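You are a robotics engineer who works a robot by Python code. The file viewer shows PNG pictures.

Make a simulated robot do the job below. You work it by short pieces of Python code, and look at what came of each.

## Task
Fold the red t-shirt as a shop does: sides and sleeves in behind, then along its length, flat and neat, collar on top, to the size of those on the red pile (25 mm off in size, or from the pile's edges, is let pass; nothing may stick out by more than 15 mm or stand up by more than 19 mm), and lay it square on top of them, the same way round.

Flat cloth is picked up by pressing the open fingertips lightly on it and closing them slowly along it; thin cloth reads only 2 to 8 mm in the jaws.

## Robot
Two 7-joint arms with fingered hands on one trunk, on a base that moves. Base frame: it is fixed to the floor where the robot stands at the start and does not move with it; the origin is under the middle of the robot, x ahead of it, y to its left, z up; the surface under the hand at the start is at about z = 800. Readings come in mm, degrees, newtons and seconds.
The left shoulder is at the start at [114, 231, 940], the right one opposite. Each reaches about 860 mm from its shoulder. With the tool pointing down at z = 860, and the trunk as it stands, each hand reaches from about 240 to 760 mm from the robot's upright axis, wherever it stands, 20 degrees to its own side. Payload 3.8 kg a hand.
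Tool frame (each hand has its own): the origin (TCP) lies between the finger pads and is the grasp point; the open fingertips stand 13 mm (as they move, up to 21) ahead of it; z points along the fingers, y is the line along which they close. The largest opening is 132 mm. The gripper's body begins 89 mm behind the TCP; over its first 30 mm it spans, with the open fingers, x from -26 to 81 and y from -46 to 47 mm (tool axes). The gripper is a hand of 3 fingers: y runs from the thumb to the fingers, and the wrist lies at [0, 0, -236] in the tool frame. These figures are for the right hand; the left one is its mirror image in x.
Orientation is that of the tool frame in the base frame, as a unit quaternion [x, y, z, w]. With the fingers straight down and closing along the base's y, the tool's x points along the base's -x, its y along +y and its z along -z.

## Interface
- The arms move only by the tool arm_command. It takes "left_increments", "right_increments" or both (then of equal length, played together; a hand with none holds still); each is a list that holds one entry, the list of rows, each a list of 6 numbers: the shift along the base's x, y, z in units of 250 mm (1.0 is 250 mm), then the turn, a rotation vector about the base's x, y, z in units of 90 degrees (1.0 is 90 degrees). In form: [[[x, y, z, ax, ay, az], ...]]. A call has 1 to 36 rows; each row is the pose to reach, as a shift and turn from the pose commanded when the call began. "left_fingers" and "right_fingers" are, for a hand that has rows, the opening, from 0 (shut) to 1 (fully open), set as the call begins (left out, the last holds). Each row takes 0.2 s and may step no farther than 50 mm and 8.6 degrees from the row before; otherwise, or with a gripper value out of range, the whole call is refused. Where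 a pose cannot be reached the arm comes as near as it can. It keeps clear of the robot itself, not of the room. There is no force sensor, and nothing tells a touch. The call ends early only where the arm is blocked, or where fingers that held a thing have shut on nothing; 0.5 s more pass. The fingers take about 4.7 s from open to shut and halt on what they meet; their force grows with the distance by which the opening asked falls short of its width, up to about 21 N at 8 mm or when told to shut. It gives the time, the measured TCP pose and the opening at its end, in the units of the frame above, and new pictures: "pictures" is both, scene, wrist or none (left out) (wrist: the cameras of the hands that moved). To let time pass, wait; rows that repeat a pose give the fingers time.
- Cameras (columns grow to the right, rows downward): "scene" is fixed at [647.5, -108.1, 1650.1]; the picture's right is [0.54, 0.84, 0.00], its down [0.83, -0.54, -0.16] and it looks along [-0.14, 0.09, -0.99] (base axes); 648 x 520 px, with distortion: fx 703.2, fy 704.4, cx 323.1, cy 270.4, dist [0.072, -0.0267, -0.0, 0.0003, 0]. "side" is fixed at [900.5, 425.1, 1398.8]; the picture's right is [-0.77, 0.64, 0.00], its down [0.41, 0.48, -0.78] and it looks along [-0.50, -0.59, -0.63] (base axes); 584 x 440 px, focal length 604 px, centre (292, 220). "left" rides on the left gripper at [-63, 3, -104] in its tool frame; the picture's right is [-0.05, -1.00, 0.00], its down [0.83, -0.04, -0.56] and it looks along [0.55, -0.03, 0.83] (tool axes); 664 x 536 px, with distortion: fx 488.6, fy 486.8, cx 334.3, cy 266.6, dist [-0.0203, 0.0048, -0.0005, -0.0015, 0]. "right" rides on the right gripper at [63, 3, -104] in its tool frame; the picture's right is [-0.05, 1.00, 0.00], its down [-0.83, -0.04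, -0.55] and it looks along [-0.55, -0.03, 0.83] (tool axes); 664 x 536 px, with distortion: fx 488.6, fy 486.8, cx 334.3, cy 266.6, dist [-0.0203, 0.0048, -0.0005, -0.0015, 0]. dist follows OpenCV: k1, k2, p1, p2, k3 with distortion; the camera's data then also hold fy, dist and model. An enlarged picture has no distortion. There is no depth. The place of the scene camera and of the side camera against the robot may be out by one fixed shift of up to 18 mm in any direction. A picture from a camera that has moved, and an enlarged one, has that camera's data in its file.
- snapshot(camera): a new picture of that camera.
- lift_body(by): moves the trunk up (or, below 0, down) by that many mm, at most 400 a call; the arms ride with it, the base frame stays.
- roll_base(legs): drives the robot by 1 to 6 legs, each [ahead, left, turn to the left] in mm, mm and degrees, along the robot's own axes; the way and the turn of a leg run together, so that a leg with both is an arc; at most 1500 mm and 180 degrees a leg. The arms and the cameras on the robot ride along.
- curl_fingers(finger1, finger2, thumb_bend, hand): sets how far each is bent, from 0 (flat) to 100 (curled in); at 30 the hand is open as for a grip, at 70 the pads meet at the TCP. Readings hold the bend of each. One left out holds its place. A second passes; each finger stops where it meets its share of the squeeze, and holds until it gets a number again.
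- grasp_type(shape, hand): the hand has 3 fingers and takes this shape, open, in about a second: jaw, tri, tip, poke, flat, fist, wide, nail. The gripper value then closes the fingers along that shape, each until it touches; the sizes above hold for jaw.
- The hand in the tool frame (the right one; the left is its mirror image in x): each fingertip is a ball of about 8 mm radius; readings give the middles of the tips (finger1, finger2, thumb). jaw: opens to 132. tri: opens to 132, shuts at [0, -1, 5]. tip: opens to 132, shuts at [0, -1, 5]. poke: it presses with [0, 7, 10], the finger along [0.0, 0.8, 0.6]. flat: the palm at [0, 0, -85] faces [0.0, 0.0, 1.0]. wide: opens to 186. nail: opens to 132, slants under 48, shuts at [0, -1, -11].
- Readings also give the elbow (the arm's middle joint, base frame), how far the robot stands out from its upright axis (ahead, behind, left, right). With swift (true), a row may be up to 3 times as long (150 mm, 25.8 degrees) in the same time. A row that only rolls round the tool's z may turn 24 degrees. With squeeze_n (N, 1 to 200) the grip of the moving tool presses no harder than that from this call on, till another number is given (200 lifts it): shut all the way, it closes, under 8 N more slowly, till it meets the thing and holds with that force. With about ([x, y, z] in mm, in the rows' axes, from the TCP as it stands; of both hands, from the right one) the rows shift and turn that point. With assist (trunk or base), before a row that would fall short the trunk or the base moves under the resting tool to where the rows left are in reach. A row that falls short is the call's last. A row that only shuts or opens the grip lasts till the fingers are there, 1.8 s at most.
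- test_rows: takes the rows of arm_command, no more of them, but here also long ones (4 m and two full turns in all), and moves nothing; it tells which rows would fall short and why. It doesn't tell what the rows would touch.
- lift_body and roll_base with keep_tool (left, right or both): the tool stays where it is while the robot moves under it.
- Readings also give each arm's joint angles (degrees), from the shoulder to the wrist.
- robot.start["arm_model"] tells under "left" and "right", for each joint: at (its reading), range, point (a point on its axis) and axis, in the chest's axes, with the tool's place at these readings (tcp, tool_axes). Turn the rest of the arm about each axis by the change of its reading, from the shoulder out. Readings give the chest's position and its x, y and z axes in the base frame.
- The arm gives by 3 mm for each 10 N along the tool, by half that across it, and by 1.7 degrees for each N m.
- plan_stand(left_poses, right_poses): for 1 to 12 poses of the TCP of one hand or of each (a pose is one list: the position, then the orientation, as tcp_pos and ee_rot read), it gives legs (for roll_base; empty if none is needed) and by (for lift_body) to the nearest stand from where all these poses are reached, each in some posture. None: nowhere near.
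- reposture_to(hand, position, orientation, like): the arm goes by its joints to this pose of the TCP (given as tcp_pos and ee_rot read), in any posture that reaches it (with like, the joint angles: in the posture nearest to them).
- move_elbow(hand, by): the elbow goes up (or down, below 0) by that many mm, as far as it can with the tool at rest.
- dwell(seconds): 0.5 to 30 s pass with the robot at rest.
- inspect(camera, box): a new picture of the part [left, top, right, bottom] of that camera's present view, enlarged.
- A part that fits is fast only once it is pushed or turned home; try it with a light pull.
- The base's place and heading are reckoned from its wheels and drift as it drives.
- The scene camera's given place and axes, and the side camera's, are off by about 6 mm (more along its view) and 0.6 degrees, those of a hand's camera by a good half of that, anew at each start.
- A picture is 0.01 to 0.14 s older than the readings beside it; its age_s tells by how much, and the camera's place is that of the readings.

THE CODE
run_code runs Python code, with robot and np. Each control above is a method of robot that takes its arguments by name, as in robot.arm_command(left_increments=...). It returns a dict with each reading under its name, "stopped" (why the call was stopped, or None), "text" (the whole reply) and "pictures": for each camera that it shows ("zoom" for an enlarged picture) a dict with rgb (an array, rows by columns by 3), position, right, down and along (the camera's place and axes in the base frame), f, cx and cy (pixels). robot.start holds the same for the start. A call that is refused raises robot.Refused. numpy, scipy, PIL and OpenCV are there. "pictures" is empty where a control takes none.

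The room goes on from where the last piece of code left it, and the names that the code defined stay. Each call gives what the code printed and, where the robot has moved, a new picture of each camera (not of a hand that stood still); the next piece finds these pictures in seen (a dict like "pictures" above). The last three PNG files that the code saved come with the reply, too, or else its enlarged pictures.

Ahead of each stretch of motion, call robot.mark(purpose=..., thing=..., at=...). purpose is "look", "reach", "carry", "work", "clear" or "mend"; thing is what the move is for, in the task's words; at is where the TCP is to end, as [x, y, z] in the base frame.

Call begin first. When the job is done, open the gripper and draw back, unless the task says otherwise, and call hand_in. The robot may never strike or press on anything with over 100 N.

Request:
begin()

```text
The code runs in /workdir/runs/start0.
clock: 0.0
left_tcp_pos: [475.6, 205.3, 999.1]
left_ee_rot: [0.0, 1.0, -0.004, 0.003]
left_finger_gap: 131.7
left_shape: jaw
left_bend: [30.0, 30.0, 30.0]
left_fingertips: [[-11.4, 73.5, 4.7], [11.2, 74.1, 4.9], [0.7, -74.3, 4.4]]
left_joint angles: [164.4, 75.7, -87.7, 94.0, -55.7, 110.5, -32.3]
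left_elbow: [308.0, 424.1, 1113.2]
right_tcp_pos: [395.0, -194.4, 999.9]
right_ee_rot: [0.0, 1.0, -0.001, -0.001]
right_finger_gap: 131.7
right_shape: jaw
right_bend: [30.0, 30.0, 30.0]
right_fingertips: [[12.4, 73.9, 5.0], [-11.7, 74.1, 4.5], [-0.4, -74.9, 4.3]]
right_joint angles: [164.6, 80.2, -79.1, 108.6, -48.0, 111.7, 162.0]
right_elbow: [291.0, -443.0, 1108.0]
trunk travel left (down, up): [-218.0, 263.0]
robot x, y, heading: [-0.6, 4.2, -0.3]
stands out: [560.0, 300.0, 490.0, 510.0]
chest position: [70.6, -0.1, 925.0]
chest axes: [[0.7975, 0.0, -0.6033], [0.0, 1.0, 0.0], [0.6033, 0.0, 0.7975]]
at 0 s; pictures: scene, right, left, side
```

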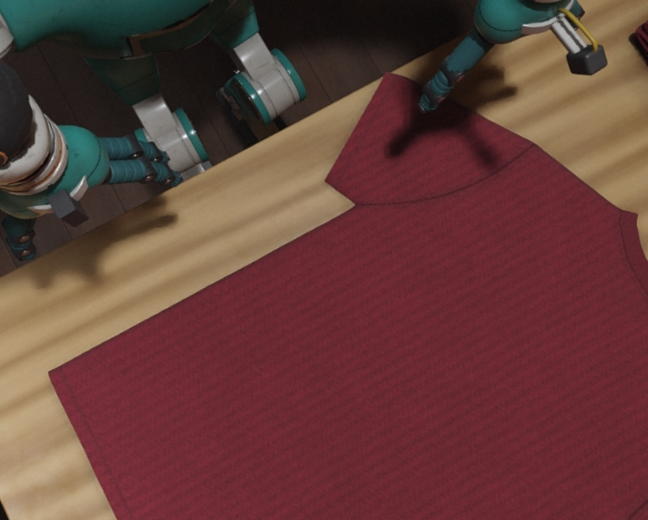

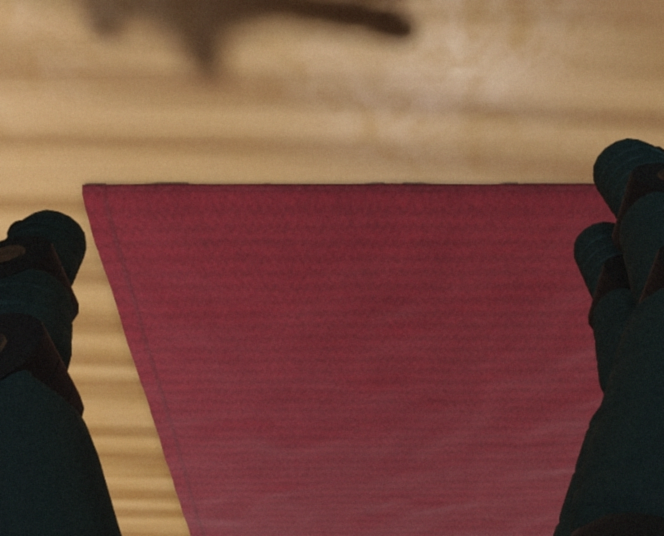

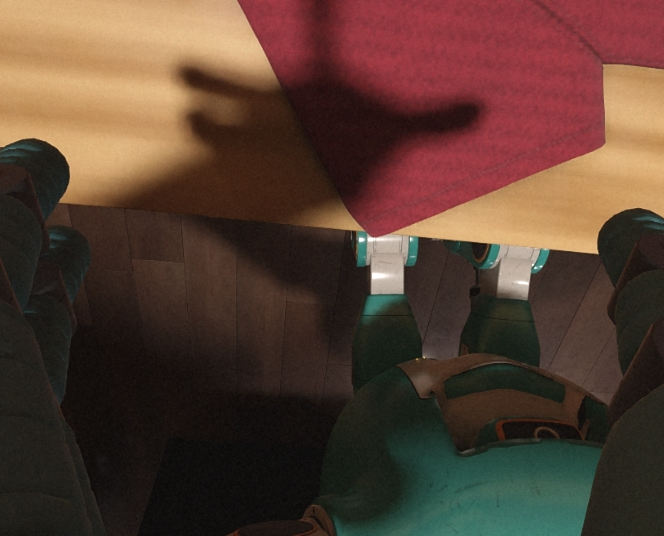

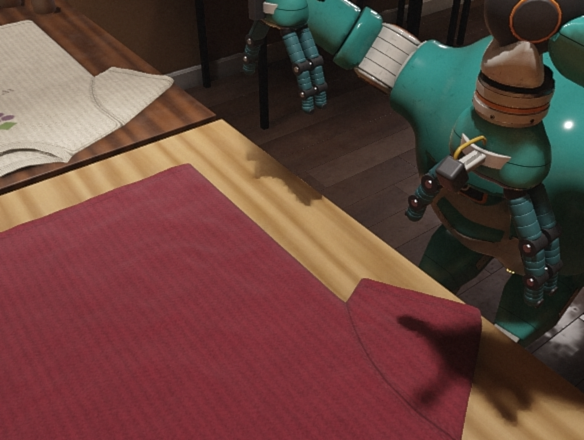

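```python
import cv2, json
from PIL import Image
st=robot.start
print(st.keys())
for k,p in st['pictures'].items():
    print(k,{a:(b if a!='rgb' else b.shape) for a,b in p.items()})
print(st['arm_model'])
print(st['text'])
```

```text
dict_keys(['stopped', 'text', 'clock', 'left_tcp_pos', 'left_ee_rot', 'left_finger_gap', 'left_shape', 'left_bend', 'left_fingertips', 'left_joint angles', 'left_elbow', 'right_tcp_pos', 'right_ee_rot', 'right_finger_gap', 'right_shape', 'right_bend', 'right_fingertips', 'right_joint angles', 'right_elbow', 'trunk travel left (down, up)', 'robot x, y, heading', 'stands out', 'chest position', 'chest axes', 'pictures', 'arm_model'])
scene {'position': array([ 647.5, -108.1, 1650.1]), 'right': array([0.543 , 0.8397, 0.    ]), 'down': array([ 0.8284, -0.5357, -0.1634]), 'along': array([-0.1372,  0.0887, -0.9866]), 'f': 703.2, 'cx': 323.1, 'cy': 270.4, 'fy': 704.4, 'dist': array([ 0.072 , -0.0267, -0.    ,  0.0003,  0.    ]), 'model': 'radial', 'age_s': 0.04, 'rgb': (520, 648, 3)}
right {'position': array([ 332. , -191.6, 1102.4]), 'right': array([ 0.0511,  0.9987, -0.0033]), 'down': array([ 0.8322, -0.0407,  0.553 ]), 'along': array([ 0.5522, -0.0311, -0.8332]), 'f': 488.6, 'cx': 334.3, 'cy': 266.6, 'fy': 486.8, 'dist': array([-0.0203,  0.0048, -0.0005, -0.0015,  0.    ]), 'model': 'radial', 'age_s': 0.055, 'rgb': (536, 664, 3)}
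left {'position': array([ 539.1,  209.6, 1101.9]), 'right': array([ 0.0519, -0.9987,  0.0112]), 'down': array([-0.8334, -0.0372,  0.5514]), 'along': array([-0.5503, -0.0379, -0.8341]), 'f': 488.6, 'cx': 334.3, 'cy': 266.6, 'fy': 486.8, 'dist': array([-0.0203,  0.0048, -0.0005, -0.0015,  0.    ]), 'model': 'radial', 'age_s': 0.051, 'rgb': (536, 664, 3)}
side {'position': array([ 900.5,  425.1, 1398.8]), 'right': array([-0.7662,  0.6426,  0.    ]), 'down': array([ 0.4057,  0.4837, -0.7755]), 'along': array([-0.4983, -0.5942, -0.6313]), 'f': 604.4, 'cx': 292.0, 'cy': 220.0, 'age_s': 0.047, 'rgb': (440, 584, 3)}
{'left': {'at': [164.36, 75.73, -87.68, 93.98, -55.71, 110.51, -32.34], 'range': [[-66.0, 170.0], [-23.0, 147.0], [-147.0, 147.0], [2.0, 144.0], [-164.0, 164.0], [-115.0, 115.0], [-172.0, 172.0]], 'point': [[20.0, 173.9, 0.0], [25.5, 231.1, 38.3], [39.1, 295.5, 109.1], [76.5, 423.9, 293.3], [98.3, 367.0, 372.2], [134.8, 207.4, 491.2], [168.2, 206.9, 447.5]], 'axis': [[0.0, -0.9553, -0.2955], [-0.963, -0.0797, 0.2576], [-0.1407, -0.6664, -0.7322], [0.9715, 0.0496, -0.2319], [-0.1806, 0.7884, -0.5881], [0.6743, 0.5346, 0.5095], [-0.6074, 0.0091, 0.7943]], 'slides': [False, False, False, False, False, False, False], 'tcp': [278.4, 205.3, 303.5], 'tool_axes': [[-0.7943, 0.0005, -0.6075], [0.0059, 1.0, -0.0069], [0.6074, -0.0091, -0.7943]]}, 'right': {'at': [164.64, 80.2, -79.05, 108.59, -48.01, 111.71, 161.98], 'range': [[-66.0, 170.0], [-23.0, 147.0], [-147.0, 147.0], [2.0, 144.0], [-164.0, 164.0], [-115.0, 115.0], [-172.0, 172.0]], 'point': [[20.0, -173.9, 0.0], [25.4, -231.1, 38.3], [37.0, -300.9, 104.2], [65.6, -443.4, 279.3], [70.2, -373.0, 349.7], [71.8, -194.1, 444.3], [104.8, -194.2, 400.4]], 'axis': [[0.0, -0.9553, 0.2955], [0.9643, -0.0783, -0.2531], [0.1202, -0.722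, 0.6814], [-0.9916, -0.0537, 0.1181], [0.0078, 0.884, 0.4674], [-0.7596, 0.3092, -0.5722], [0.6013, -0.0014, -0.799]], 'slides': [False, False, False, False, False, False, False], 'tcp': [213.9, -194.4, 255.5], 'tool_axes': [[-0.799, -0.0002, -0.6013], [0.0007, 1.0, -0.0013], [0.6013, -0.0014, -0.799]]}}
clock: 0.0
left_tcp_pos: [475.6, 205.3, 999.1]
left_ee_rot: [0.0, 1.0, -0.004, 0.003]
left_finger_gap: 131.7
left_shape: jaw
left_bend: [30.0, 30.0, 30.0]
left_fingertips: [[-11.4, 73.5, 4.7], [11.2, 74.1, 4.9], [0.7, -74.3, 4.4]]
left_joint angles: [164.4, 75.7, -87.7, 94.0, -55.7, 110.5, -32.3]
left_elbow: [308.0, 424.1, 1113.2]
right_tcp_pos: [395.0, -194.4, 999.9]
right_ee_rot: [0.0, 1.0, -0.001, -0.001]
right_finger_gap: 131.7
right_shape: jaw
right_bend: [30.0, 30.0, 30.0]
right_fingertips: [[12.4, 73.9, 5.0], [-11.7, 74.1, 4.5], [-0.4, -74.9, 4.3]]
right_joint angles: [164.6, 80.2, -79.1, 108.6, -48.0, 111.7, 162.0]
right_elbow: [291.0, -443.0, 1108.0]
trunk travel left (down, up): [-218.0, 263.0]
robot x, y, heading: [-0.6, 4.2, -0.3]
stands out: [560.0, 300.0, 490.0, 510.0]
chest position: [70.6, -0.1, 925.0]
chest axes: [[0.7975, 0.0, -0.6033], [0.0, 1.0, 0.0], [0.6033, 0.0, 0.7975]]
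at 0 s; pictures: none, as the robot has not moved
```

```python
def proj(p,P):
    P=np.asarray(P,float); d=P-np.asarray(p['position'])
    x=d@np.asarray(p['right']); y=d@np.asarray(p['down']); z=d@np.asarray(p['along'])
    z=np.where(z<1,np.nan,z)
    x=x/z;y=y/z
    if 'dist' in p and p['dist'] is not None:
        k1,k2,p1,p2,k3=p['dist']; r2=x*x+y*y
        bad=r2>1.2
        rad=1+k1*r2+k2*r2**2+k3*r2**3
        x,y=x*rad+2*p1*x*y+p2*(r2+2*x*x), y*rad+p1*(r2+2*y*y)+2*p2*x*y
        x=np.where(bad,np.nan,x)
    return np.stack([p['f']*x+p['cx'],p.get('fy',p['f'])*y+p['cy']],-1)
def ray(p,u,v):
    K=np.array([[p['f'],0,p['cx']],[0,p.get('fy',p['f']),p['cy']],[0,0,1]])
    D=np.asarray(p['dist'],float) if p.get('dist') is not None else np.zeros(5)
    x,y=cv2.undistortPoints(np.array([[[u,v]]],float),K,D)[0,0]
    d=x*np.asarray(p['right'])+y*np.asarray(p['down'])+np.asarray(p['along'])
    return d/np.linalg.norm(d)
def bp(p,u,v,z=800):
    d=ray(p,u,v); o=np.asarray(p['position']); return o+d*(z-o[2])/d[2]
def tri(obs):
    A=np.zeros((3,3));b=np.zeros(3)
    for p,u,v in obs:
        d=ray(p,u,v);M=np.eye(3)-np.outer(d,d);A+=M;b+=M@np.asarray(p['position'])
    X=np.linalg.solve(A,b)
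    return X,[float(np.linalg.norm(np.cross(X-p['position'],ray(p,u,v)))) for p,u,v in obs]
def ortho(p,xr=(200,1200),yr=(-600,800),z=800,s=0.7,grid=100):
    # up = +x, left = +y
    H=int((xr[1]-xr[0])*s);W=int((yr[1]-yr[0])*s)
    X=xr[1]-np.arange(H)/s;Y=yr[1]-np.arange(W)/s
    XX,YY=np.meshgrid(X,Y,indexing='ij')
    uv=proj(p,np.stack([XX,YY,np.full_like(XX,z)],-1))
    uv=np.nan_to_num(uv,nan=-100).astype(np.float32)
    im=cv2.remap(np.ascontiguousarray(p['rgb']),uv[...,0],uv[...,1],cv2.INTER_CUBIC)
    if grid:
        ov=im.copy()
        for x in range(int(np.ceil(xr[0]/grid))*grid,int(xr[1])+1,grid):
            r=int(round((xr[1]-x)*s));cv2.line(ov,(0,r),(W,r),(0,255,255),1);cv2.putText(im,str(x),(2,r-2),0,0.4,(255,255,255),1);cv2.putText(ov,str(x),(2,r-2),0,0.4,(255,255,255),1)
        for y in range(int(np.ceil(yr[0]/grid))*grid,int(yr[1])+1,grid):
            c=int(round((yr[1]-y)*s));cv2.line(ov,(c,0),(c,H),(0,255,255),1);cv2.putText(im,str(y),(c+2,12),0,0.4,(255,255,255),1);cv2.putText(ov,str(y),(c+2,12),0,0.4,(255,255,255),1)
        im=cv2.addWeighted(im,0.75,ov,0.25,0)
    return im
def save(im,n): Image.fromarray(im).save(n+'.png')
P0=st['pictures']
save(ortho(P0['scene']),'o_scene');save(ortho(P0['side']),'o_side')
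a=ortho(P0['left']);b=ortho(P0['right']);save(np.maximum(a,b),'o_hands')
```

```text
at 0 s; pictures: o_scene.png, o_side.png, o_hands.png
```

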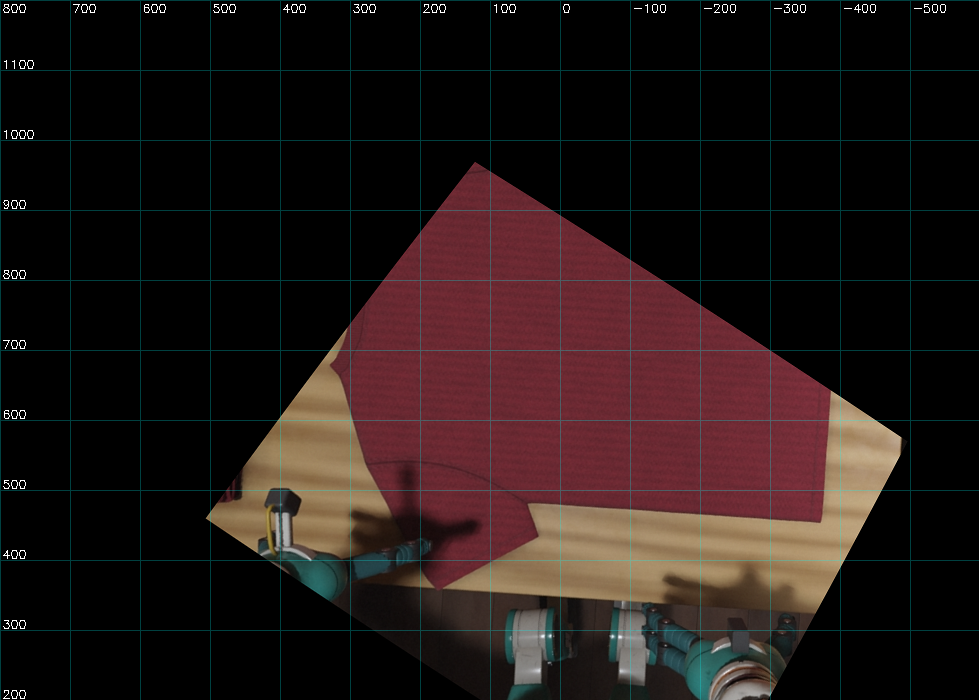

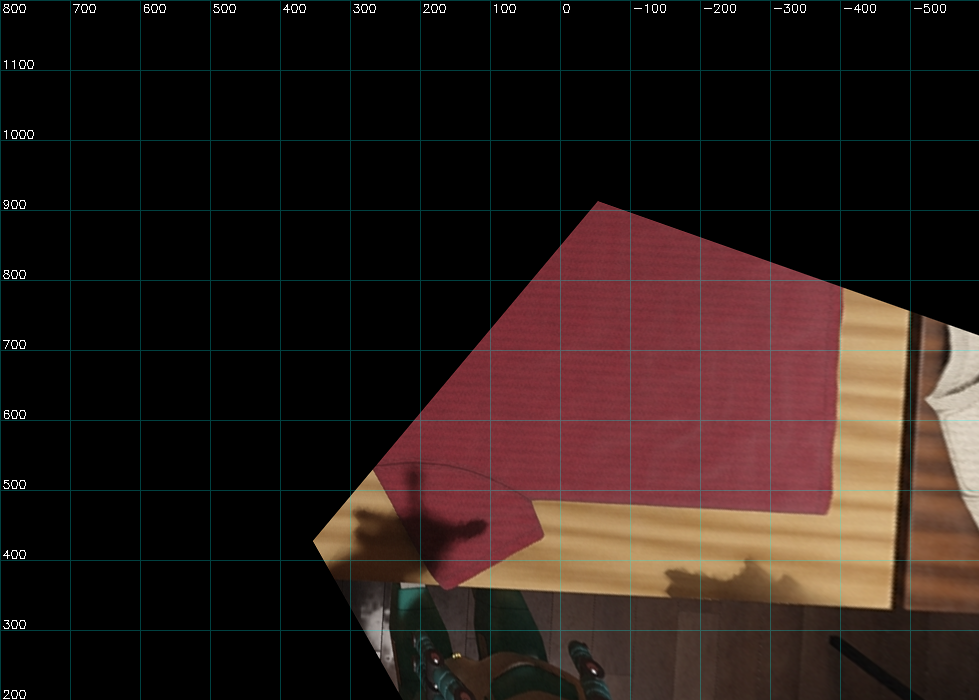

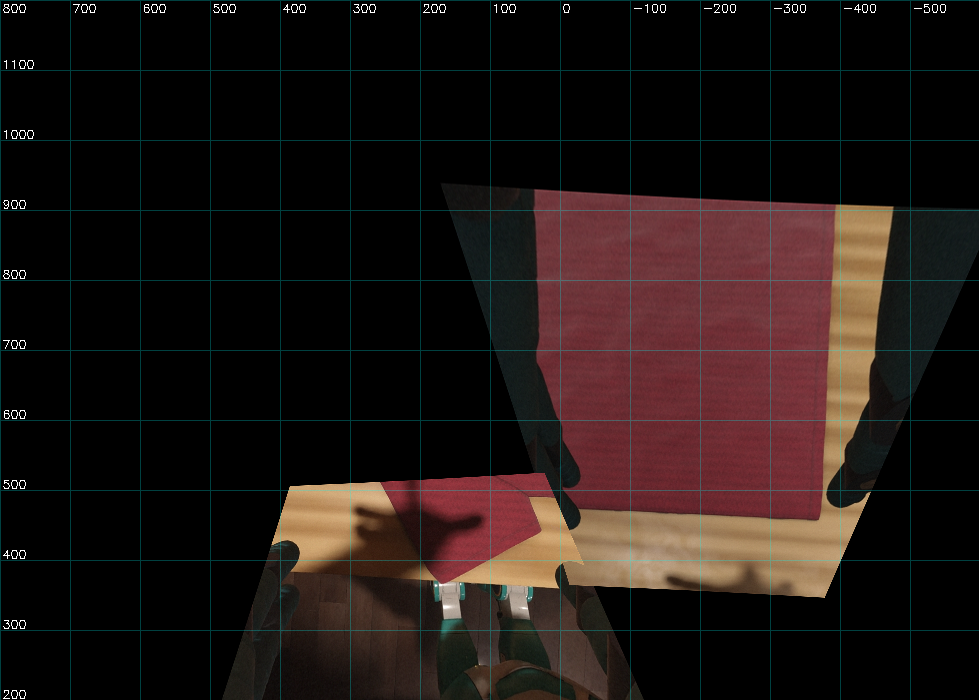

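```python
z1=robot.inspect(camera='scene',box=[560,0,648,90])['pictures']['zoom']
z2=robot.inspect(camera='scene',box=[500,160,648,340])['pictures']['zoom']
z3=robot.inspect(camera='side',box=[0,0,240,200])['pictures']['zoom']
save(z1['rgb'],'z1');save(z2['rgb'],'z2');save(z3['rgb'],'z3')
print({a:(b if a!='rgb' else b.shape) for a,b in z1.items()})
```

```text
{'position': array([ 647.5, -108.1, 1650.1]), 'right': array([0.543 , 0.8397, 0.    ]), 'down': array([ 0.8284, -0.5357, -0.1634]), 'along': array([-0.1372,  0.0887, -0.9866]), 'f': 4126.8, 'cx': -1296.3, 'cy': 1558.0, 'age_s': 0.04, 'rgb': (520, 648, 3)}
at 0 s; pictures: z1.png, z2.png, z3.png
```

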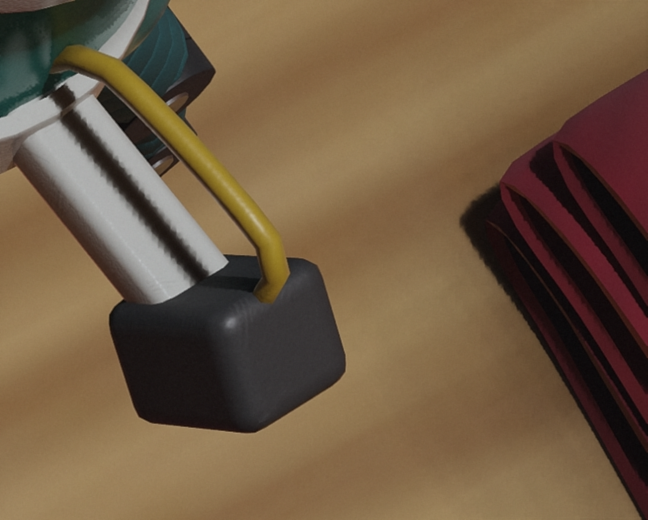

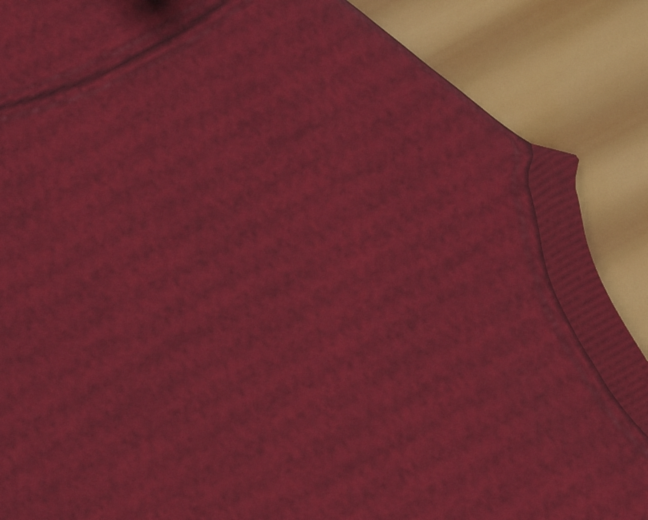

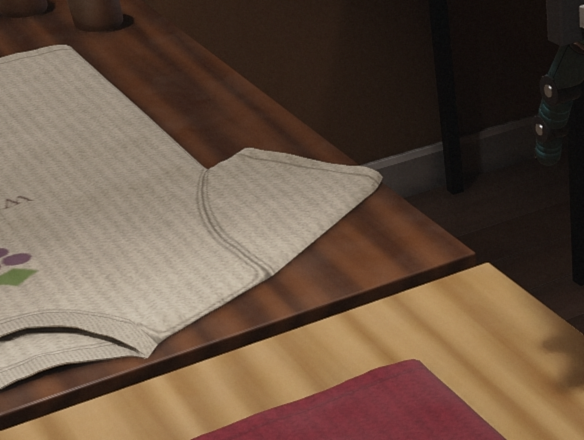

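```python
from scipy.spatial.transform import Rotation as Rot, Slerp
R0=Rot.from_quat([0,1,0,0])
def ori(yaw=0,tilt=0,az=0):
    return Rot.from_euler('z',az,degrees=True)*Rot.from_euler('y',-tilt,degrees=True)*Rot.from_euler('z',yaw-az,degrees=True)*R0
cmd={h:(np.array(st[h+'_tcp_pos'],float),Rot.from_quat(st[h+'_ee_rot'])) for h in('left','right')}
last=st
def sync(r,hands=('left','right')):
    for h in hands: cmd[h]=(np.array(r[h+'_tcp_pos'],float),Rot.from_quat(r[h+'_ee_rot']))
def seg(a,b,n):
    s=Slerp([0,1],Rot.concatenate([a[1],b[1]]))
    return [(np.asarray(a[0],float)+(np.asarray(b[0],float)-a[0])*t,s(t)) for t in np.arange(1,n+1)/n]
def nrows(a,b,step=40,ang=8):
    return max(1,int(np.ceil(max(np.linalg.norm(np.asarray(b[0],float)-a[0])/step,np.degrees((b[1]*a[1].inv()).magnitude())/ang))))
def plan(wps,step=40,ang=8,start=None):
    # wps: list of dict hand->(pos,rot) [,'step']; both hands in sync
    hands=[h for h in('left','right') if any(h in w for w in wps)]
    cur={h:(start or cmd)[h] for h in hands}; out={h:[] for h in hands}
    for w in wps:
        tg={h:((np.asarray(w[h][0],float),w[h][1] if w[h][1] is not None else cur[h][1]) if h in w else cur[h]) for h in hands}
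        n=w.get('n') or max(nrows(cur[h],tg[h],w.get('step',step),ang) for h in hands)
        for h in hands: out[h]+=seg(cur[h],tg[h],n); cur[h]=tg[h]
    return out
def torows(h,poses):
    p0,r0=cmd[h]
    return [[[float(v) for v in np.r_[(p-p0)/250,np.degrees((r*r0.inv()).as_rotvec())/90]] for p,r in poses]]
def test(pl):
    r=robot.test_rows(**{h+'_increments':torows(h,pl[h]) for h in pl}); print(r['text']); return r
def show(r):
    print('t',r.get('clock'),'stopped',r['stopped'])
    for h in('left','right'):
        print(h,r[h+'_tcp_pos'],'cmd',np.round(cmd[h][0],1),'dR %.1f'%np.degrees((Rot.from_quat(r[h+'_ee_rot'])*cmd[h][1].inv()).magnitude()),'gap',r[h+'_finger_gap'],'q',r[h+'_joint angles'],'elb',r[h+'_elbow'])
    print('base',r['robot x, y, heading'],'chest',r['chest position'])
def run(pl,fingers=None,pictures=None,quiet=False,**kw):
    global last
    n=len(next(iter(pl.values())))
    for i in range(0,n,36):
        a={h+'_increments':torows(h,pl[h][i:i+36]) for h in pl}
        if fingers and i==0:
            for h in fingers: a[h+'_fingers']=float(fingers[h])
        if pictures and i+36>=n: a['pictures']=pictures
        r=robot.arm_command(**a,**kw); last=r
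        for h in pl: cmd[h]=pl[h][min(n,i+36)-1]
        if r['stopped']:
            print(r['text']); sync(r,list(pl)); break
    if not quiet: show(r)
    return r
look1=(np.array([590,260,1190.]),ori(0,60,0))
look2=(np.array([610,560,1180.]),ori(45,45,45))
test(plan([{'left':look1},{'left':look2}]))
```

```text
every row is in reach
left fingertips at the last pose, as now bent (base frame): [[566.0, 621.0, 1185.0], [554.0, 609.0, 1168.0], [665.0, 509.0, 1177.0]]
at 0 s; pictures: scene, side
```

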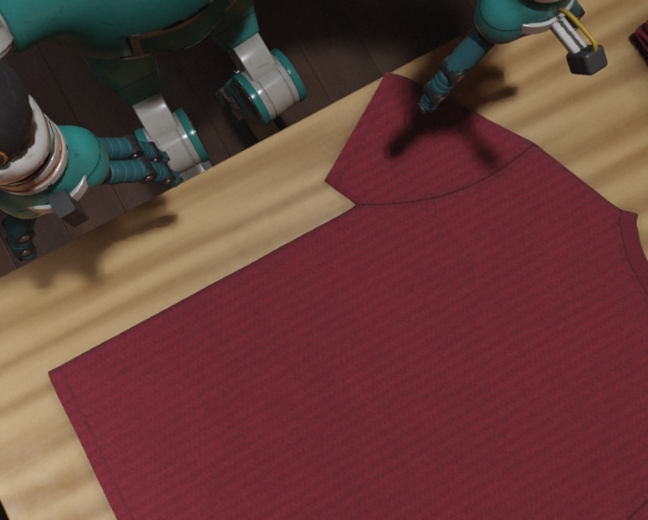

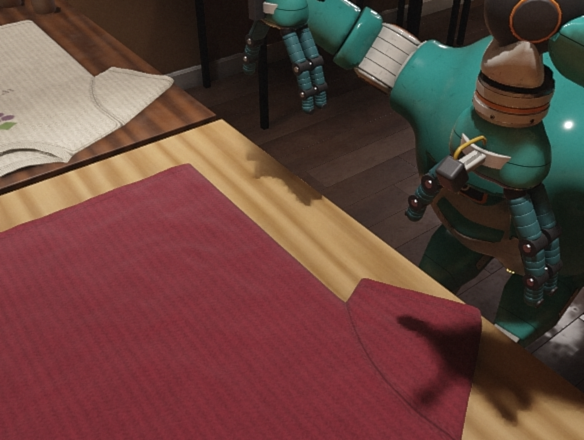

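```python
robot.mark(purpose='look',thing='red t-shirt, far side',at=list(look1[0]))
r=run(plan([{'left':look1}]),pictures='wrist')
L1=r['pictures']['left']
save(L1['rgb'],'L1')
save(ortho(L1,xr=(300,1400),yr=(-500,1000),s=0.65),'oL1')
```

```text
t 2.1 stopped None
left [590.1, 260.2, 1190.1] cmd [ 590.  260. 1190.] dR 0.3 gap 131.7 q [157.2, 80.7, -58.1, 95.9, -104.1, 97.2, -45.2] elb [296.1, 448.8, 1095.3]
right [395.1, -194.5, 999.7] cmd [ 395.  -194.4  999.9] dR 0.1 gap 131.7 q [164.6, 80.2, -79.1, 108.6, -48.0, 111.7, 162.0] elb [291.0, -443.0, 1108.0]
base [-0.5, 4.2, -0.3] chest [70.6, -0.1, 925.1]
at 2 s; pictures: scene, left, side, L1.png, oL1.png
```

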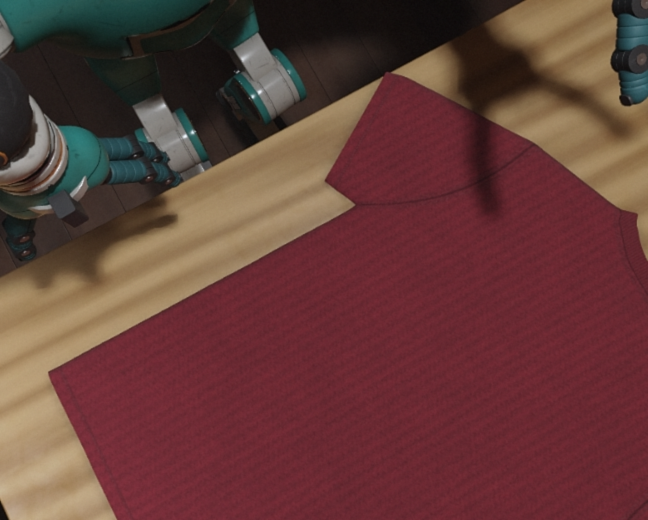

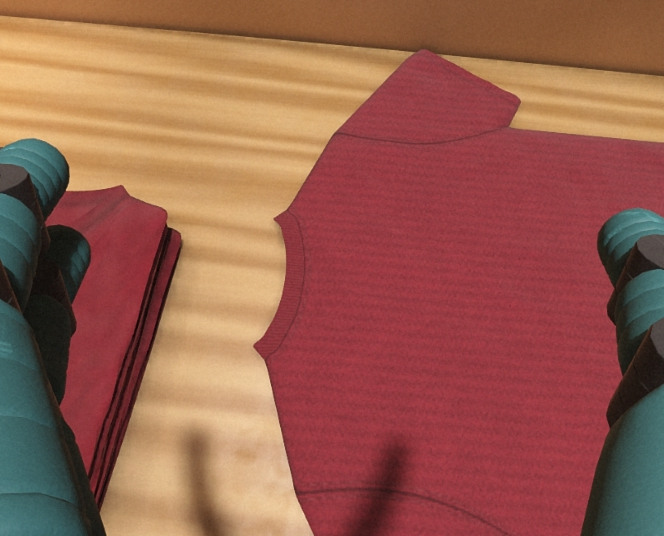

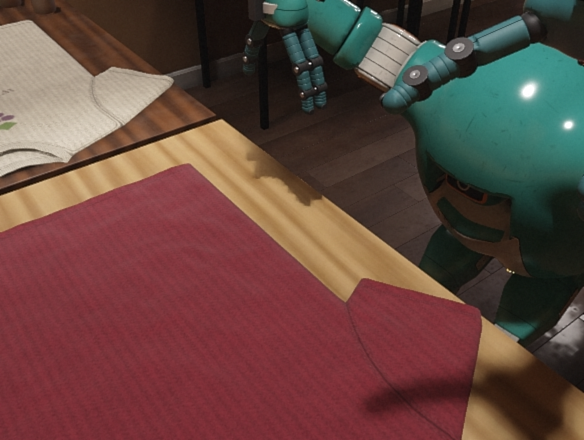

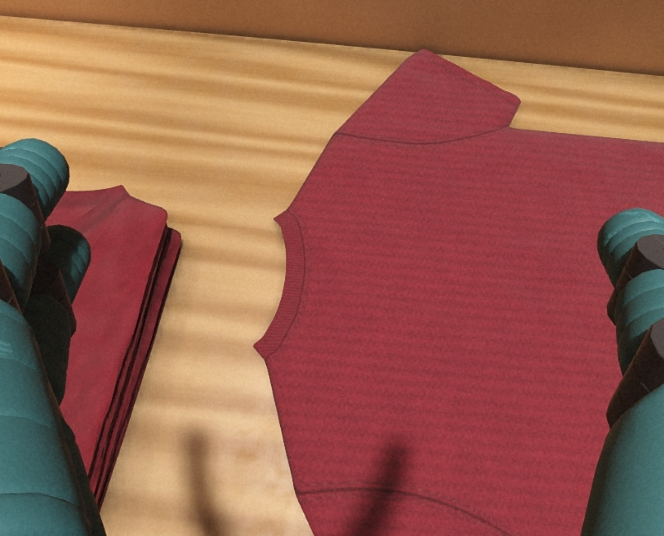

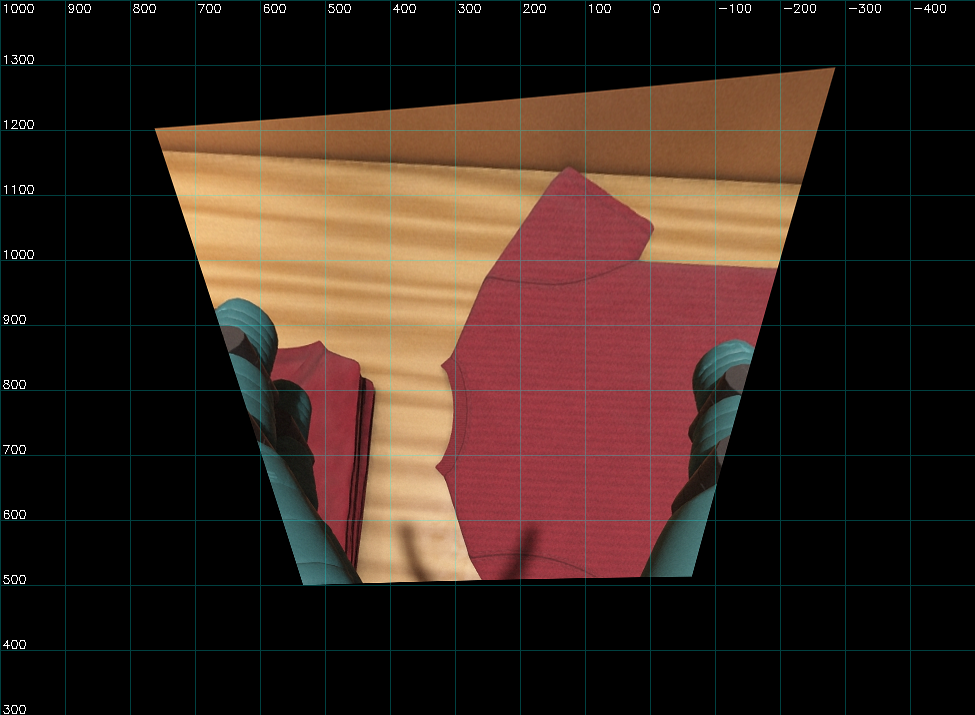

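```python
L1z=robot.inspect(camera='left',box=[20,160,260,354])['pictures']['zoom']
look2=(np.array([640,560,1180.]),ori(20,42,20))
robot.mark(purpose='look',thing='red pile',at=list(look2[0]))
r=run(plan([{'left':look2}]),pictures='wrist')
L2=r['pictures']['left']
save(L1z['rgb'],'L1z')
save(ortho(L2,xr=(400,1000),yr=(300,950),s=1.4,z=840,grid=50),'oL2')
```

```text
t 5.8 stopped None
left [638.3, 560.0, 1178.1] cmd [ 640.  560. 1180.] dR 0.2 gap 131.7 q [166.4, 63.4, -27.1, 12.3, -160.8, 96.8, -100.1] elb [311.0, 376.0, 1153.0]
right [395.1, -194.3, 999.8] cmd [ 395.  -194.4  999.9] dR 0.1 gap 131.7 q [164.6, 80.2, -79.1, 108.6, -48.0, 111.7, 162.0] elb [291.0, -443.0, 1108.0]
base [-0.5, 4.2, -0.3] chest [70.7, 0.0, 925.1]
at 6 s; pictures: scene, left, side, L1z.png, oL2.png
```

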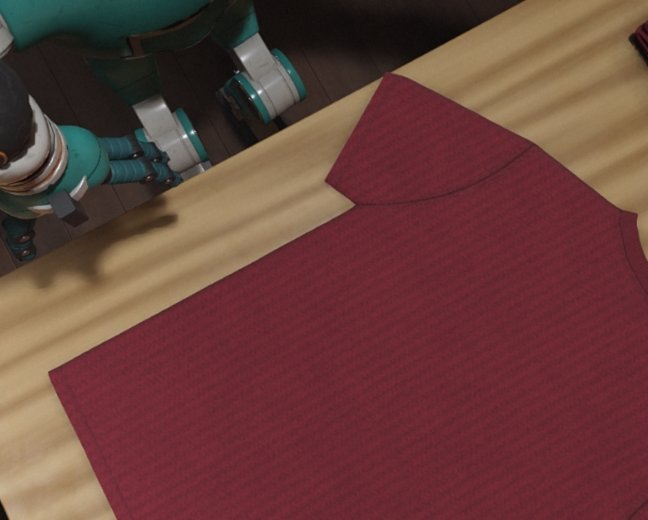

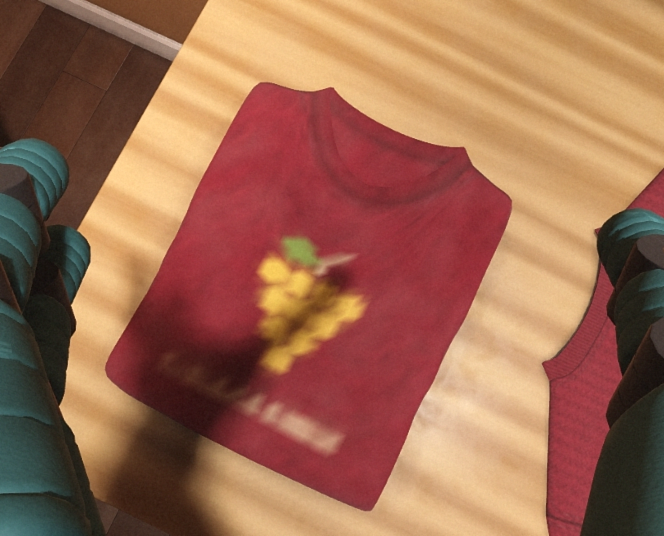

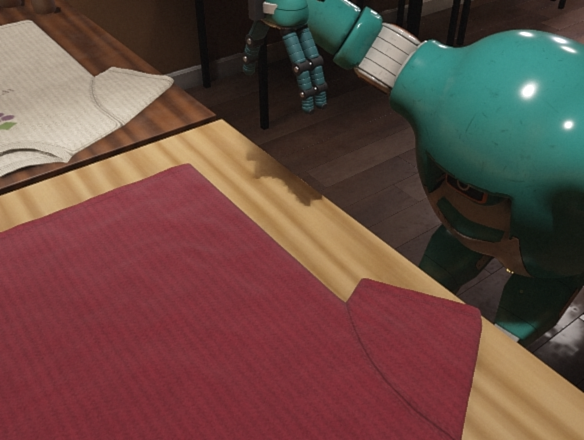

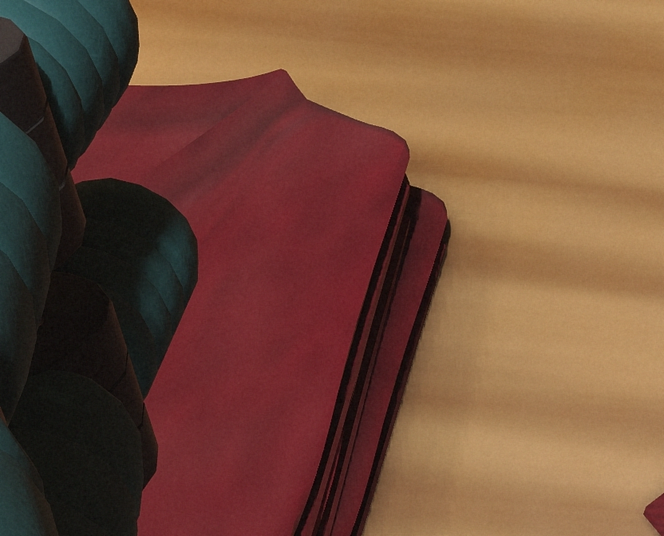

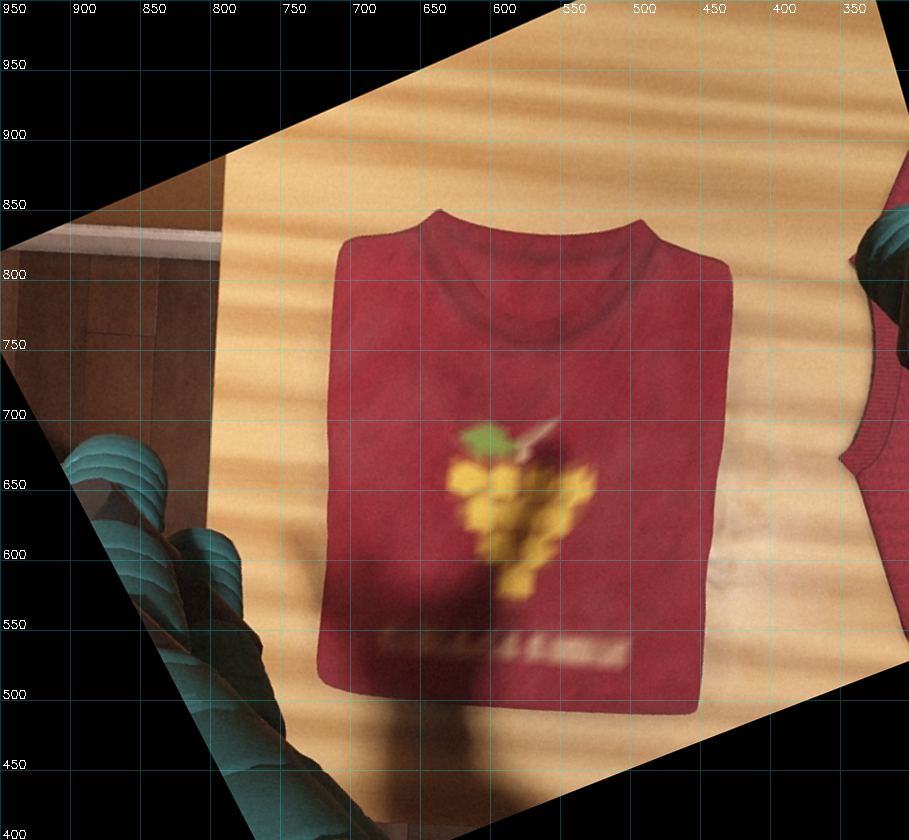

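```python
S0=seen['scene'];D0=seen['side']
print('pile collar tip',tri([(L1z,284,69),(L2,464,148)]))
print('pile collar tip',tri([(L1,122,185),(L2,464,148)]))
print('shirt collar near tip',tri([(L1,253,346),(L2,542,364)]),tri([(L1,253,346),(L2,542,364),(S0,638,214)]))
print('shoulder',tri([(L1,296,493),(S0,535,143)]))
print('hem corner',tri([(P0['right'],82,184),(S0,49,372),(D0,190,164)]),tri([(P0['right'],82,184),(S0,49,372)]))
print('sleeve tip',tri([(P0['left'],375,237),(S0,387,72),(D0,481,311)]))
print('armpit',tri([(P0['left'],603,64),(S0,356,205),(D0,347,303)]))
print('pile corner',tri([(L2,372,511),(z1,556,140)]))
for nm,p,pts in [('scene',S0,[(49,372),(356,205),(326,181),(387,72),(535,143),(622,210),(638,214)]),
  ('L1',L1,[(296,493),(265,358),(253,346),(273,218),(287,209),(335,133),(423,48),(521,100),(509,127),(660,143)]),
  ('R0',P0['right'],[(82,184),(190,535),(590,183)]),('L0',P0['left'],[(603,64),(606,143),(375,237)]),('side',D0,[(190,164),(347,303),(360,279),(481,311)])]:
    print(nm,[list(np.round(bp(p,*q,z=802)[:2])) for q in pts])
```

```text
pile collar tip (array([847.77520421, 490.20232693, 836.36448896]), [2.97479337137625, 2.9747933713760517])
pile collar tip (array([847.64921722, 490.24406491, 836.32702829]), [2.839623195643254, 2.8396231956430817])
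shirt collar near tip (array([679.23453792, 331.40242765, 798.93766709]), [2.3869542758111586, 2.3869542758109077]) (array([679.62705316, 331.22391654, 798.09621079]), [2.186371533806922, 2.615870285268217, 0.4542042760304258])
shoulder (array([540.53757964, 276.69090607, 806.08510174]), [2.079982103086183, 2.0799821030863197])
hem corner (array([ 459.53617879, -372.2373618 ,  798.3924996 ]), [2.5583589701694613, 4.8386913259422455, 6.4692176679818845]) (array([ 456.29388188, -368.43530773,  802.23431808]), [1.1754185187457247, 1.17541851874568])
sleeve tip (array([365.15503224, 171.1687733 , 806.77225719]), [5.159019179960851, 4.782672041987926, 0.44198657673623454])
armpit (array([487.11605884,  46.59430827, 803.7847455 ]), [3.741819030722511, 3.910550405223086, 0.1820272659099491])
pile corner (array([493.88283827, 452.9762827 , 846.44165521]), [0.2277134871477863, 0.22771348714778786])
scene [[np.float64(456.0), np.float64(-370.0)], [np.float64(483.0), np.float64(47.0)], [np.float64(437.0), np.float64(32.0)], [np.float64(359.0), np.float64(175.0)], [np.float64(538.0), np.float64(278.0)], [np.float64(665.0), np.float64(316.0)], [np.float64(680.0), np.float64(329.0)]]
L1 [[np.float64(543.0), np.float64(277.0)], [np.float64(668.0), np.float64(317.0)], [np.float64(681.0), np.float64(330.0)], [np.float64(837.0), np.float64(322.0)], [np.float64(851.0), np.float64(307.0)], [np.float64(972.0), np.float64(253.0)], [np.float64(1143.0), np.float64(127.0)], [np.float64(1049.0), np.float64(-6.0)], [np.float64(998.0), np.float64(18.0)], [np.float64(984.0), np.float64(-188.0)]]
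R0 [[np.float64(457.0), np.float64(-367.0)], [np.float64(904.0), np.float64(-392.0)], [np.float64(473.0), np.float64(-29.0)]]
L0 [[np.float64(491.0), np.float64(46.0)], [np.float64(444.0), np.float64(27.0)], [np.float64(368.0), np.float64(168.0)]]
side [[np.float64(467.0), np.float64(-372.0)], [np.float64(486.0), np.float64(45.0)], [np.float64(441.0), np.float64(24.0)], [np.float64(361.0), np.float64(169.0)]]
at 6 s; pictures: none, as the robot has not moved
```

```python
TH=np.radians(3.5); bU=np.array([np.cos(TH),-np.sin(TH),0]); aV=np.array([np.sin(TH),np.cos(TH),0])
def W(u,v,z): return u*bU+v*aV+np.array([0,0,z])
def UV(P): P=np.asarray(P); return np.round([P@bU,P@aV,P[2]],1)
save(ortho(S0,xr=(0,600),yr=(-400,400),s=1.0,grid=50),'a')
save(ortho(D0,xr=(-100,600),yr=(-500,400),s=1.0,grid=50),'b')
q=lambda R:[float(v) for v in R.as_quat()]
for x in (700,760,820,900,1000,1100):
    try:
        r=robot.plan_stand(left_poses=[[x,150,815]+q(ori(90))],right_poses=[[x-130,-370,815]+q(ori(90))])
        print(x,r['text'][:300])
    except Exception as e: print(x,e)
```

```text
700 legs: [[150.0, 0.0, 0.0]]
by: 0.0
760 legs: [[150.0, 0.0, 0.0], [0.0, 0.0, -15.0]]
by: 0.0
820 legs: [[300.0, 0.0, 0.0]]
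by: 200.0
900 legs: [[300.0, 0.0, 0.0], [0.0, 0.0, -15.0]]
by: 200.0
1000 legs: [[300.0, -75.0, 0.0], [0.0, 0.0, -15.0]]
by: 200.0
1100 legs: None
by: None
at 6 s; pictures: scene, side, a.png, b.png
```

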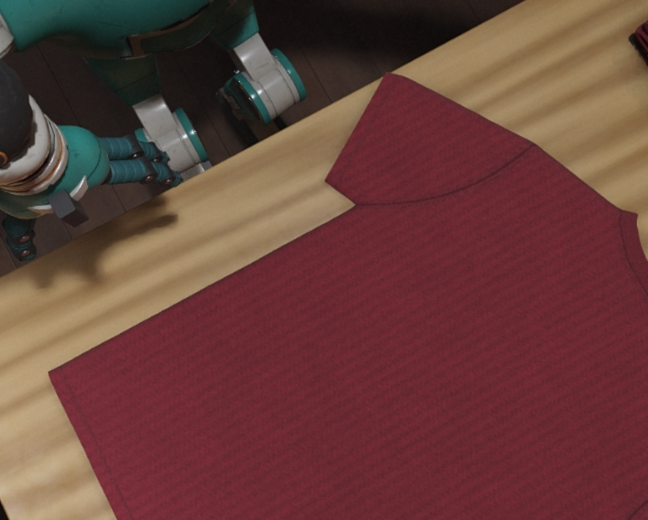

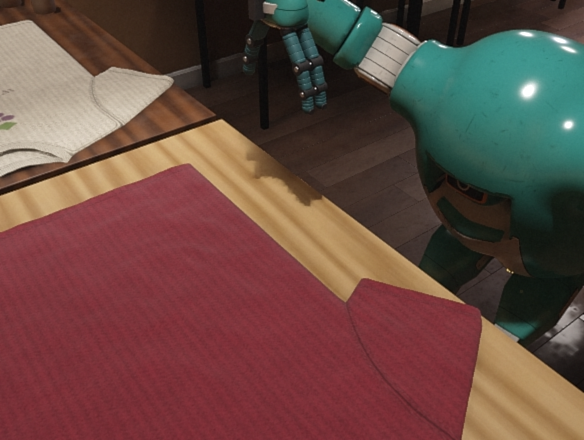

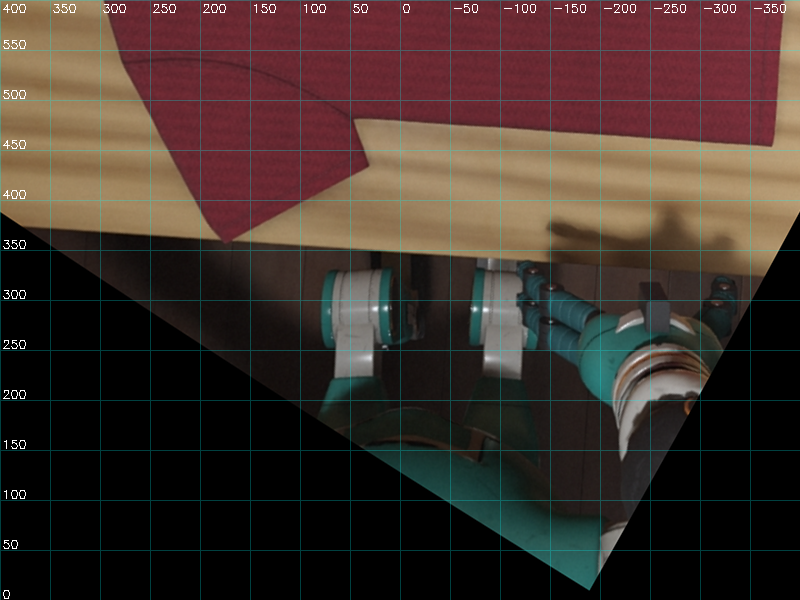

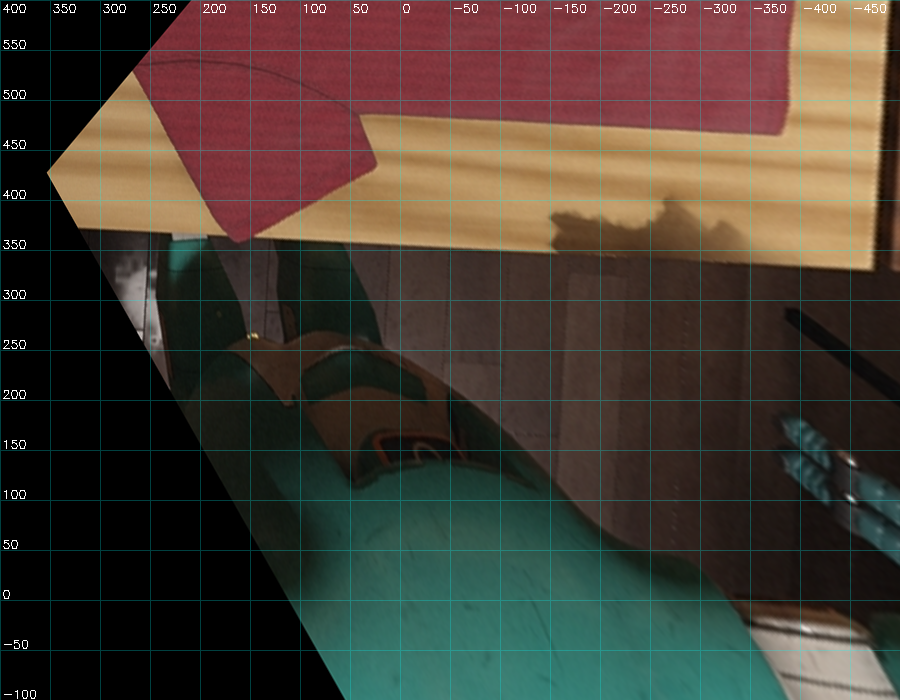

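```python
def quick(h,wps):
    r=robot.test_rows(**{h+'_increments':torows(h,wps)}); return r['text'].split('\n')[0:3]
for yaw in (90,-90,0):
  for x in (650,700,720):
    print(yaw,x,quick('left',[(np.array([450,250,950.]),ori(yaw/2)),(np.array([400,200,850.]),ori(yaw)),(np.array([x,190,815.]),ori(yaw))]))
for yaw in (90,-90,0):
    print('near',yaw,quick('left',[(np.array([450,250,950.]),ori(yaw/2)),(np.array([350,200,850.]),ori(yaw)),(np.array([240,190,815.]),ori(yaw))]))
for yaw in (90,0):
  for x in (240,600,700):
    print('R',yaw,x,quick('right',[(np.array([400,-320,850.]),ori(yaw)),(np.array([x,-320,815.]),ori(yaw))]))
```

```text
90 650 ['every row is in reach', 'left fingertips at the last pose, as now bent (base frame): [[576.0, 202.0, 810.0], [576.0, 178.0, 810.0], [725.0, 190.0, 811.0]]']
90 700 ['every row is in reach', 'left fingertips at the last pose, as now bent (base frame): [[626.0, 202.0, 810.0], [626.0, 178.0, 810.0], [775.0, 190.0, 811.0]]']
90 720 ['every row is in reach', 'left fingertips at the last pose, as now bent (base frame): [[646.0, 202.0, 810.0], [646.0, 178.0, 810.0], [795.0, 190.0, 811.0]]']
-90 650 ['every row is in reach', 'left fingertips at the last pose, as now bent (base frame): [[724.0, 178.0, 810.0], [724.0, 202.0, 810.0], [575.0, 190.0, 811.0]]']
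-90 700 ['every row is in reach', 'left fingertips at the last pose, as now bent (base frame): [[774.0, 178.0, 810.0], [774.0, 202.0, 810.0], [625.0, 190.0, 811.0]]']
-90 720 ['every row is in reach', 'left fingertips at the last pose, as now bent (base frame): [[794.0, 178.0, 810.0], [794.0, 202.0, 810.0], [645.0, 190.0, 811.0]]']
0 650 ['every row is in reach', 'left fingertips at the last pose, as now bent (base frame): [[662.0, 264.0, 810.0], [638.0, 264.0, 810.0], [650.0, 115.0, 811.0]]']
0 700 ['every row is in reach', 'left fingertips at the last pose, as now bent (base frame): [[712.0, 264.0, 810.0], [688.0, 264.0, 810.0], [700.0, 115.0, 811.0]]']
0 720 ['every row is in reach', 'left fingertips at the last pose, as now bent (base frame): [[732.0, 264.0, 810.0], [708.0, 264.0, 810.0], [720.0, 115.0, 811.0]]']
near 90 ['left hand would fall short: row 3 (row 3: joint 4 at its end (1 is at the shoulder); short by 84.0 mm and 0.0 degrees; the last pose is in reach with the trunk moved by -150.0 mm; with assist the robot looks for a place from which the rows are in reach)', 'left fingertips at the last pose, as now bent (base frame): [[166.0, 202.0, 810.0], [166.0, 178.0, 810.0], [315.0, 190.0, 811.0]]']
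near -90 ['left hand would fall short: row 3 (row 3: joint 4 at its end (1 is at the shoulder); short by 81.0 mm and 0.0 degrees; the last pose is in reach with the trunk moved by -150.0 mm; with assist the robot looks for a place from which the rows are in reach)', 'left fingertips at the last pose, as now bent (base frame): [[314.0, 178.0, 810.0], [314.0, 202.0, 810.0], [165.0, 190.0, 811.0]]']
near 0 ['left hand would fall short: row 3 (row 3: joint 4 at its end (1 is at the shoulder); short by 82.0 mm and 0.0 degrees; the last pose is in reach with the trunk moved by -100.0 mm; with assist the robot looks for a place from which the rows are in reach)', 'left fingertips at the last pose, as now bent (base frame): [[252.0, 264.0, 810.0], [228.0, 264.0, 810.0], [240.0, 115.0, 811.0]]']
R 90 240 ['right hand would fall short: row 2 (row 2: joint 4 at its end (1 is at the shoulder); short by 69.0 mm and 0.0 degrees; the last pose is in reach with the trunk moved by -50.0 mm; with assist the robot looks for a place from which the rows are in reach)', 'right fingertips at the last pose, as now bent (base frame): [[166.0, -332.0, 810.0], [166.0, -308.0, 810.0], [315.0, -320.0, 811.0]]']
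R 90 600 ['every row is in reach', 'right fingertips at the last pose, as now bent (base frame): [[526.0, -332.0, 810.0], [526.0, -308.0, 810.0], [675.0, -320.0, 811.0]]']
R 90 700 ['every row is in reach', 'right fingertips at the last pose, as now bent (base frame): [[626.0, -332.0, 810.0], [626.0, -308.0, 810.0], [775.0, -320.0, 811.0]]']
R 0 240 ['right hand would fall short: row 2 (row 2: joint 4 at its end (1 is at the shoulder); short by 69.0 mm and 0.0 degrees; the last pose is in reach with the trunk moved by -50.0 mm; with assist the robot looks for a place from which the rows are in reach)', 'right fingertips at the last pose, as now bent (base frame): [[228.0, -246.0, 810.0], [252.0, -246.0, 810.0], [240.0, -395.0, 811.0]]']
R 0 600 ['every row is in reach', 'right fingertips at the last pose, as now bent (base frame): [[588.0, -246.0, 810.0], [612.0, -246.0, 810.0], [600.0, -395.0, 811.0]]']
R 0 700 ['every row is in reach', 'right fingertips at the last pose, as now bent (base frame): [[688.0, -246.0, 810.0], [712.0, -246.0, 810.0], [700.0, -395.0, 811.0]]']
at 6 s; pictures: scene, side
```

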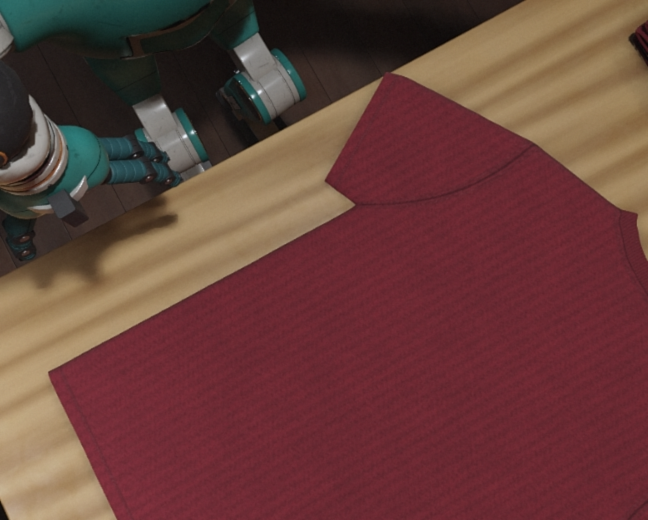

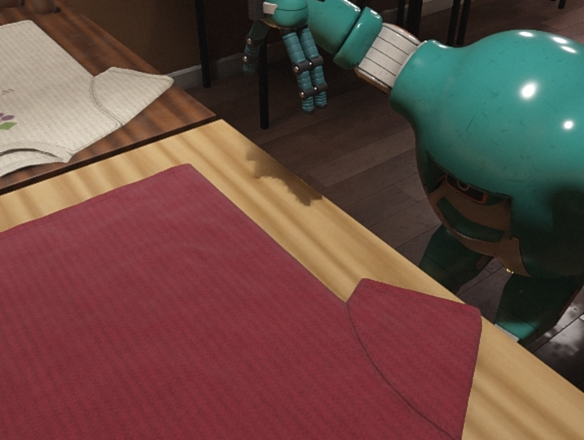

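```python
for x in range(600,1061,30):
    r=robot.plan_stand(left_poses=[[x,231,815]+q(ori(90))],right_poses=[[x,-231,815]+q(ori(90))])
    print(x,r['text'][:200].replace('\n',' '))
```

```text
600 legs: [] by: 0.0
630 legs: [[75.0, 0.0, 0.0]] by: 0.0
660 legs: [[75.0, 0.0, 0.0]] by: 0.0
690 legs: [[150.0, 0.0, 0.0]] by: 0.0
720 legs: [[150.0, 0.0, 0.0]] by: 0.0
750 legs: [[150.0, 0.0, 0.0]] by: 0.0
780 legs: [[225.0, 150.0, 0.0]] by: 100.0
810 legs: [[300.0, 0.0, 0.0]] by: 200.0
840 legs: [[300.0, 0.0, 0.0]] by: 200.0
870 legs: [[300.0, 0.0, 0.0]] by: 200.0
900 legs: [[300.0, 0.0, 0.0]] by: 200.0
930 legs: [[300.0, 0.0, 0.0]] by: 200.0
960 legs: None by: None
990 legs: None by: None
1020 legs: None by: None
1050 legs: None by: None
at 6 s; pictures: scene, side
```

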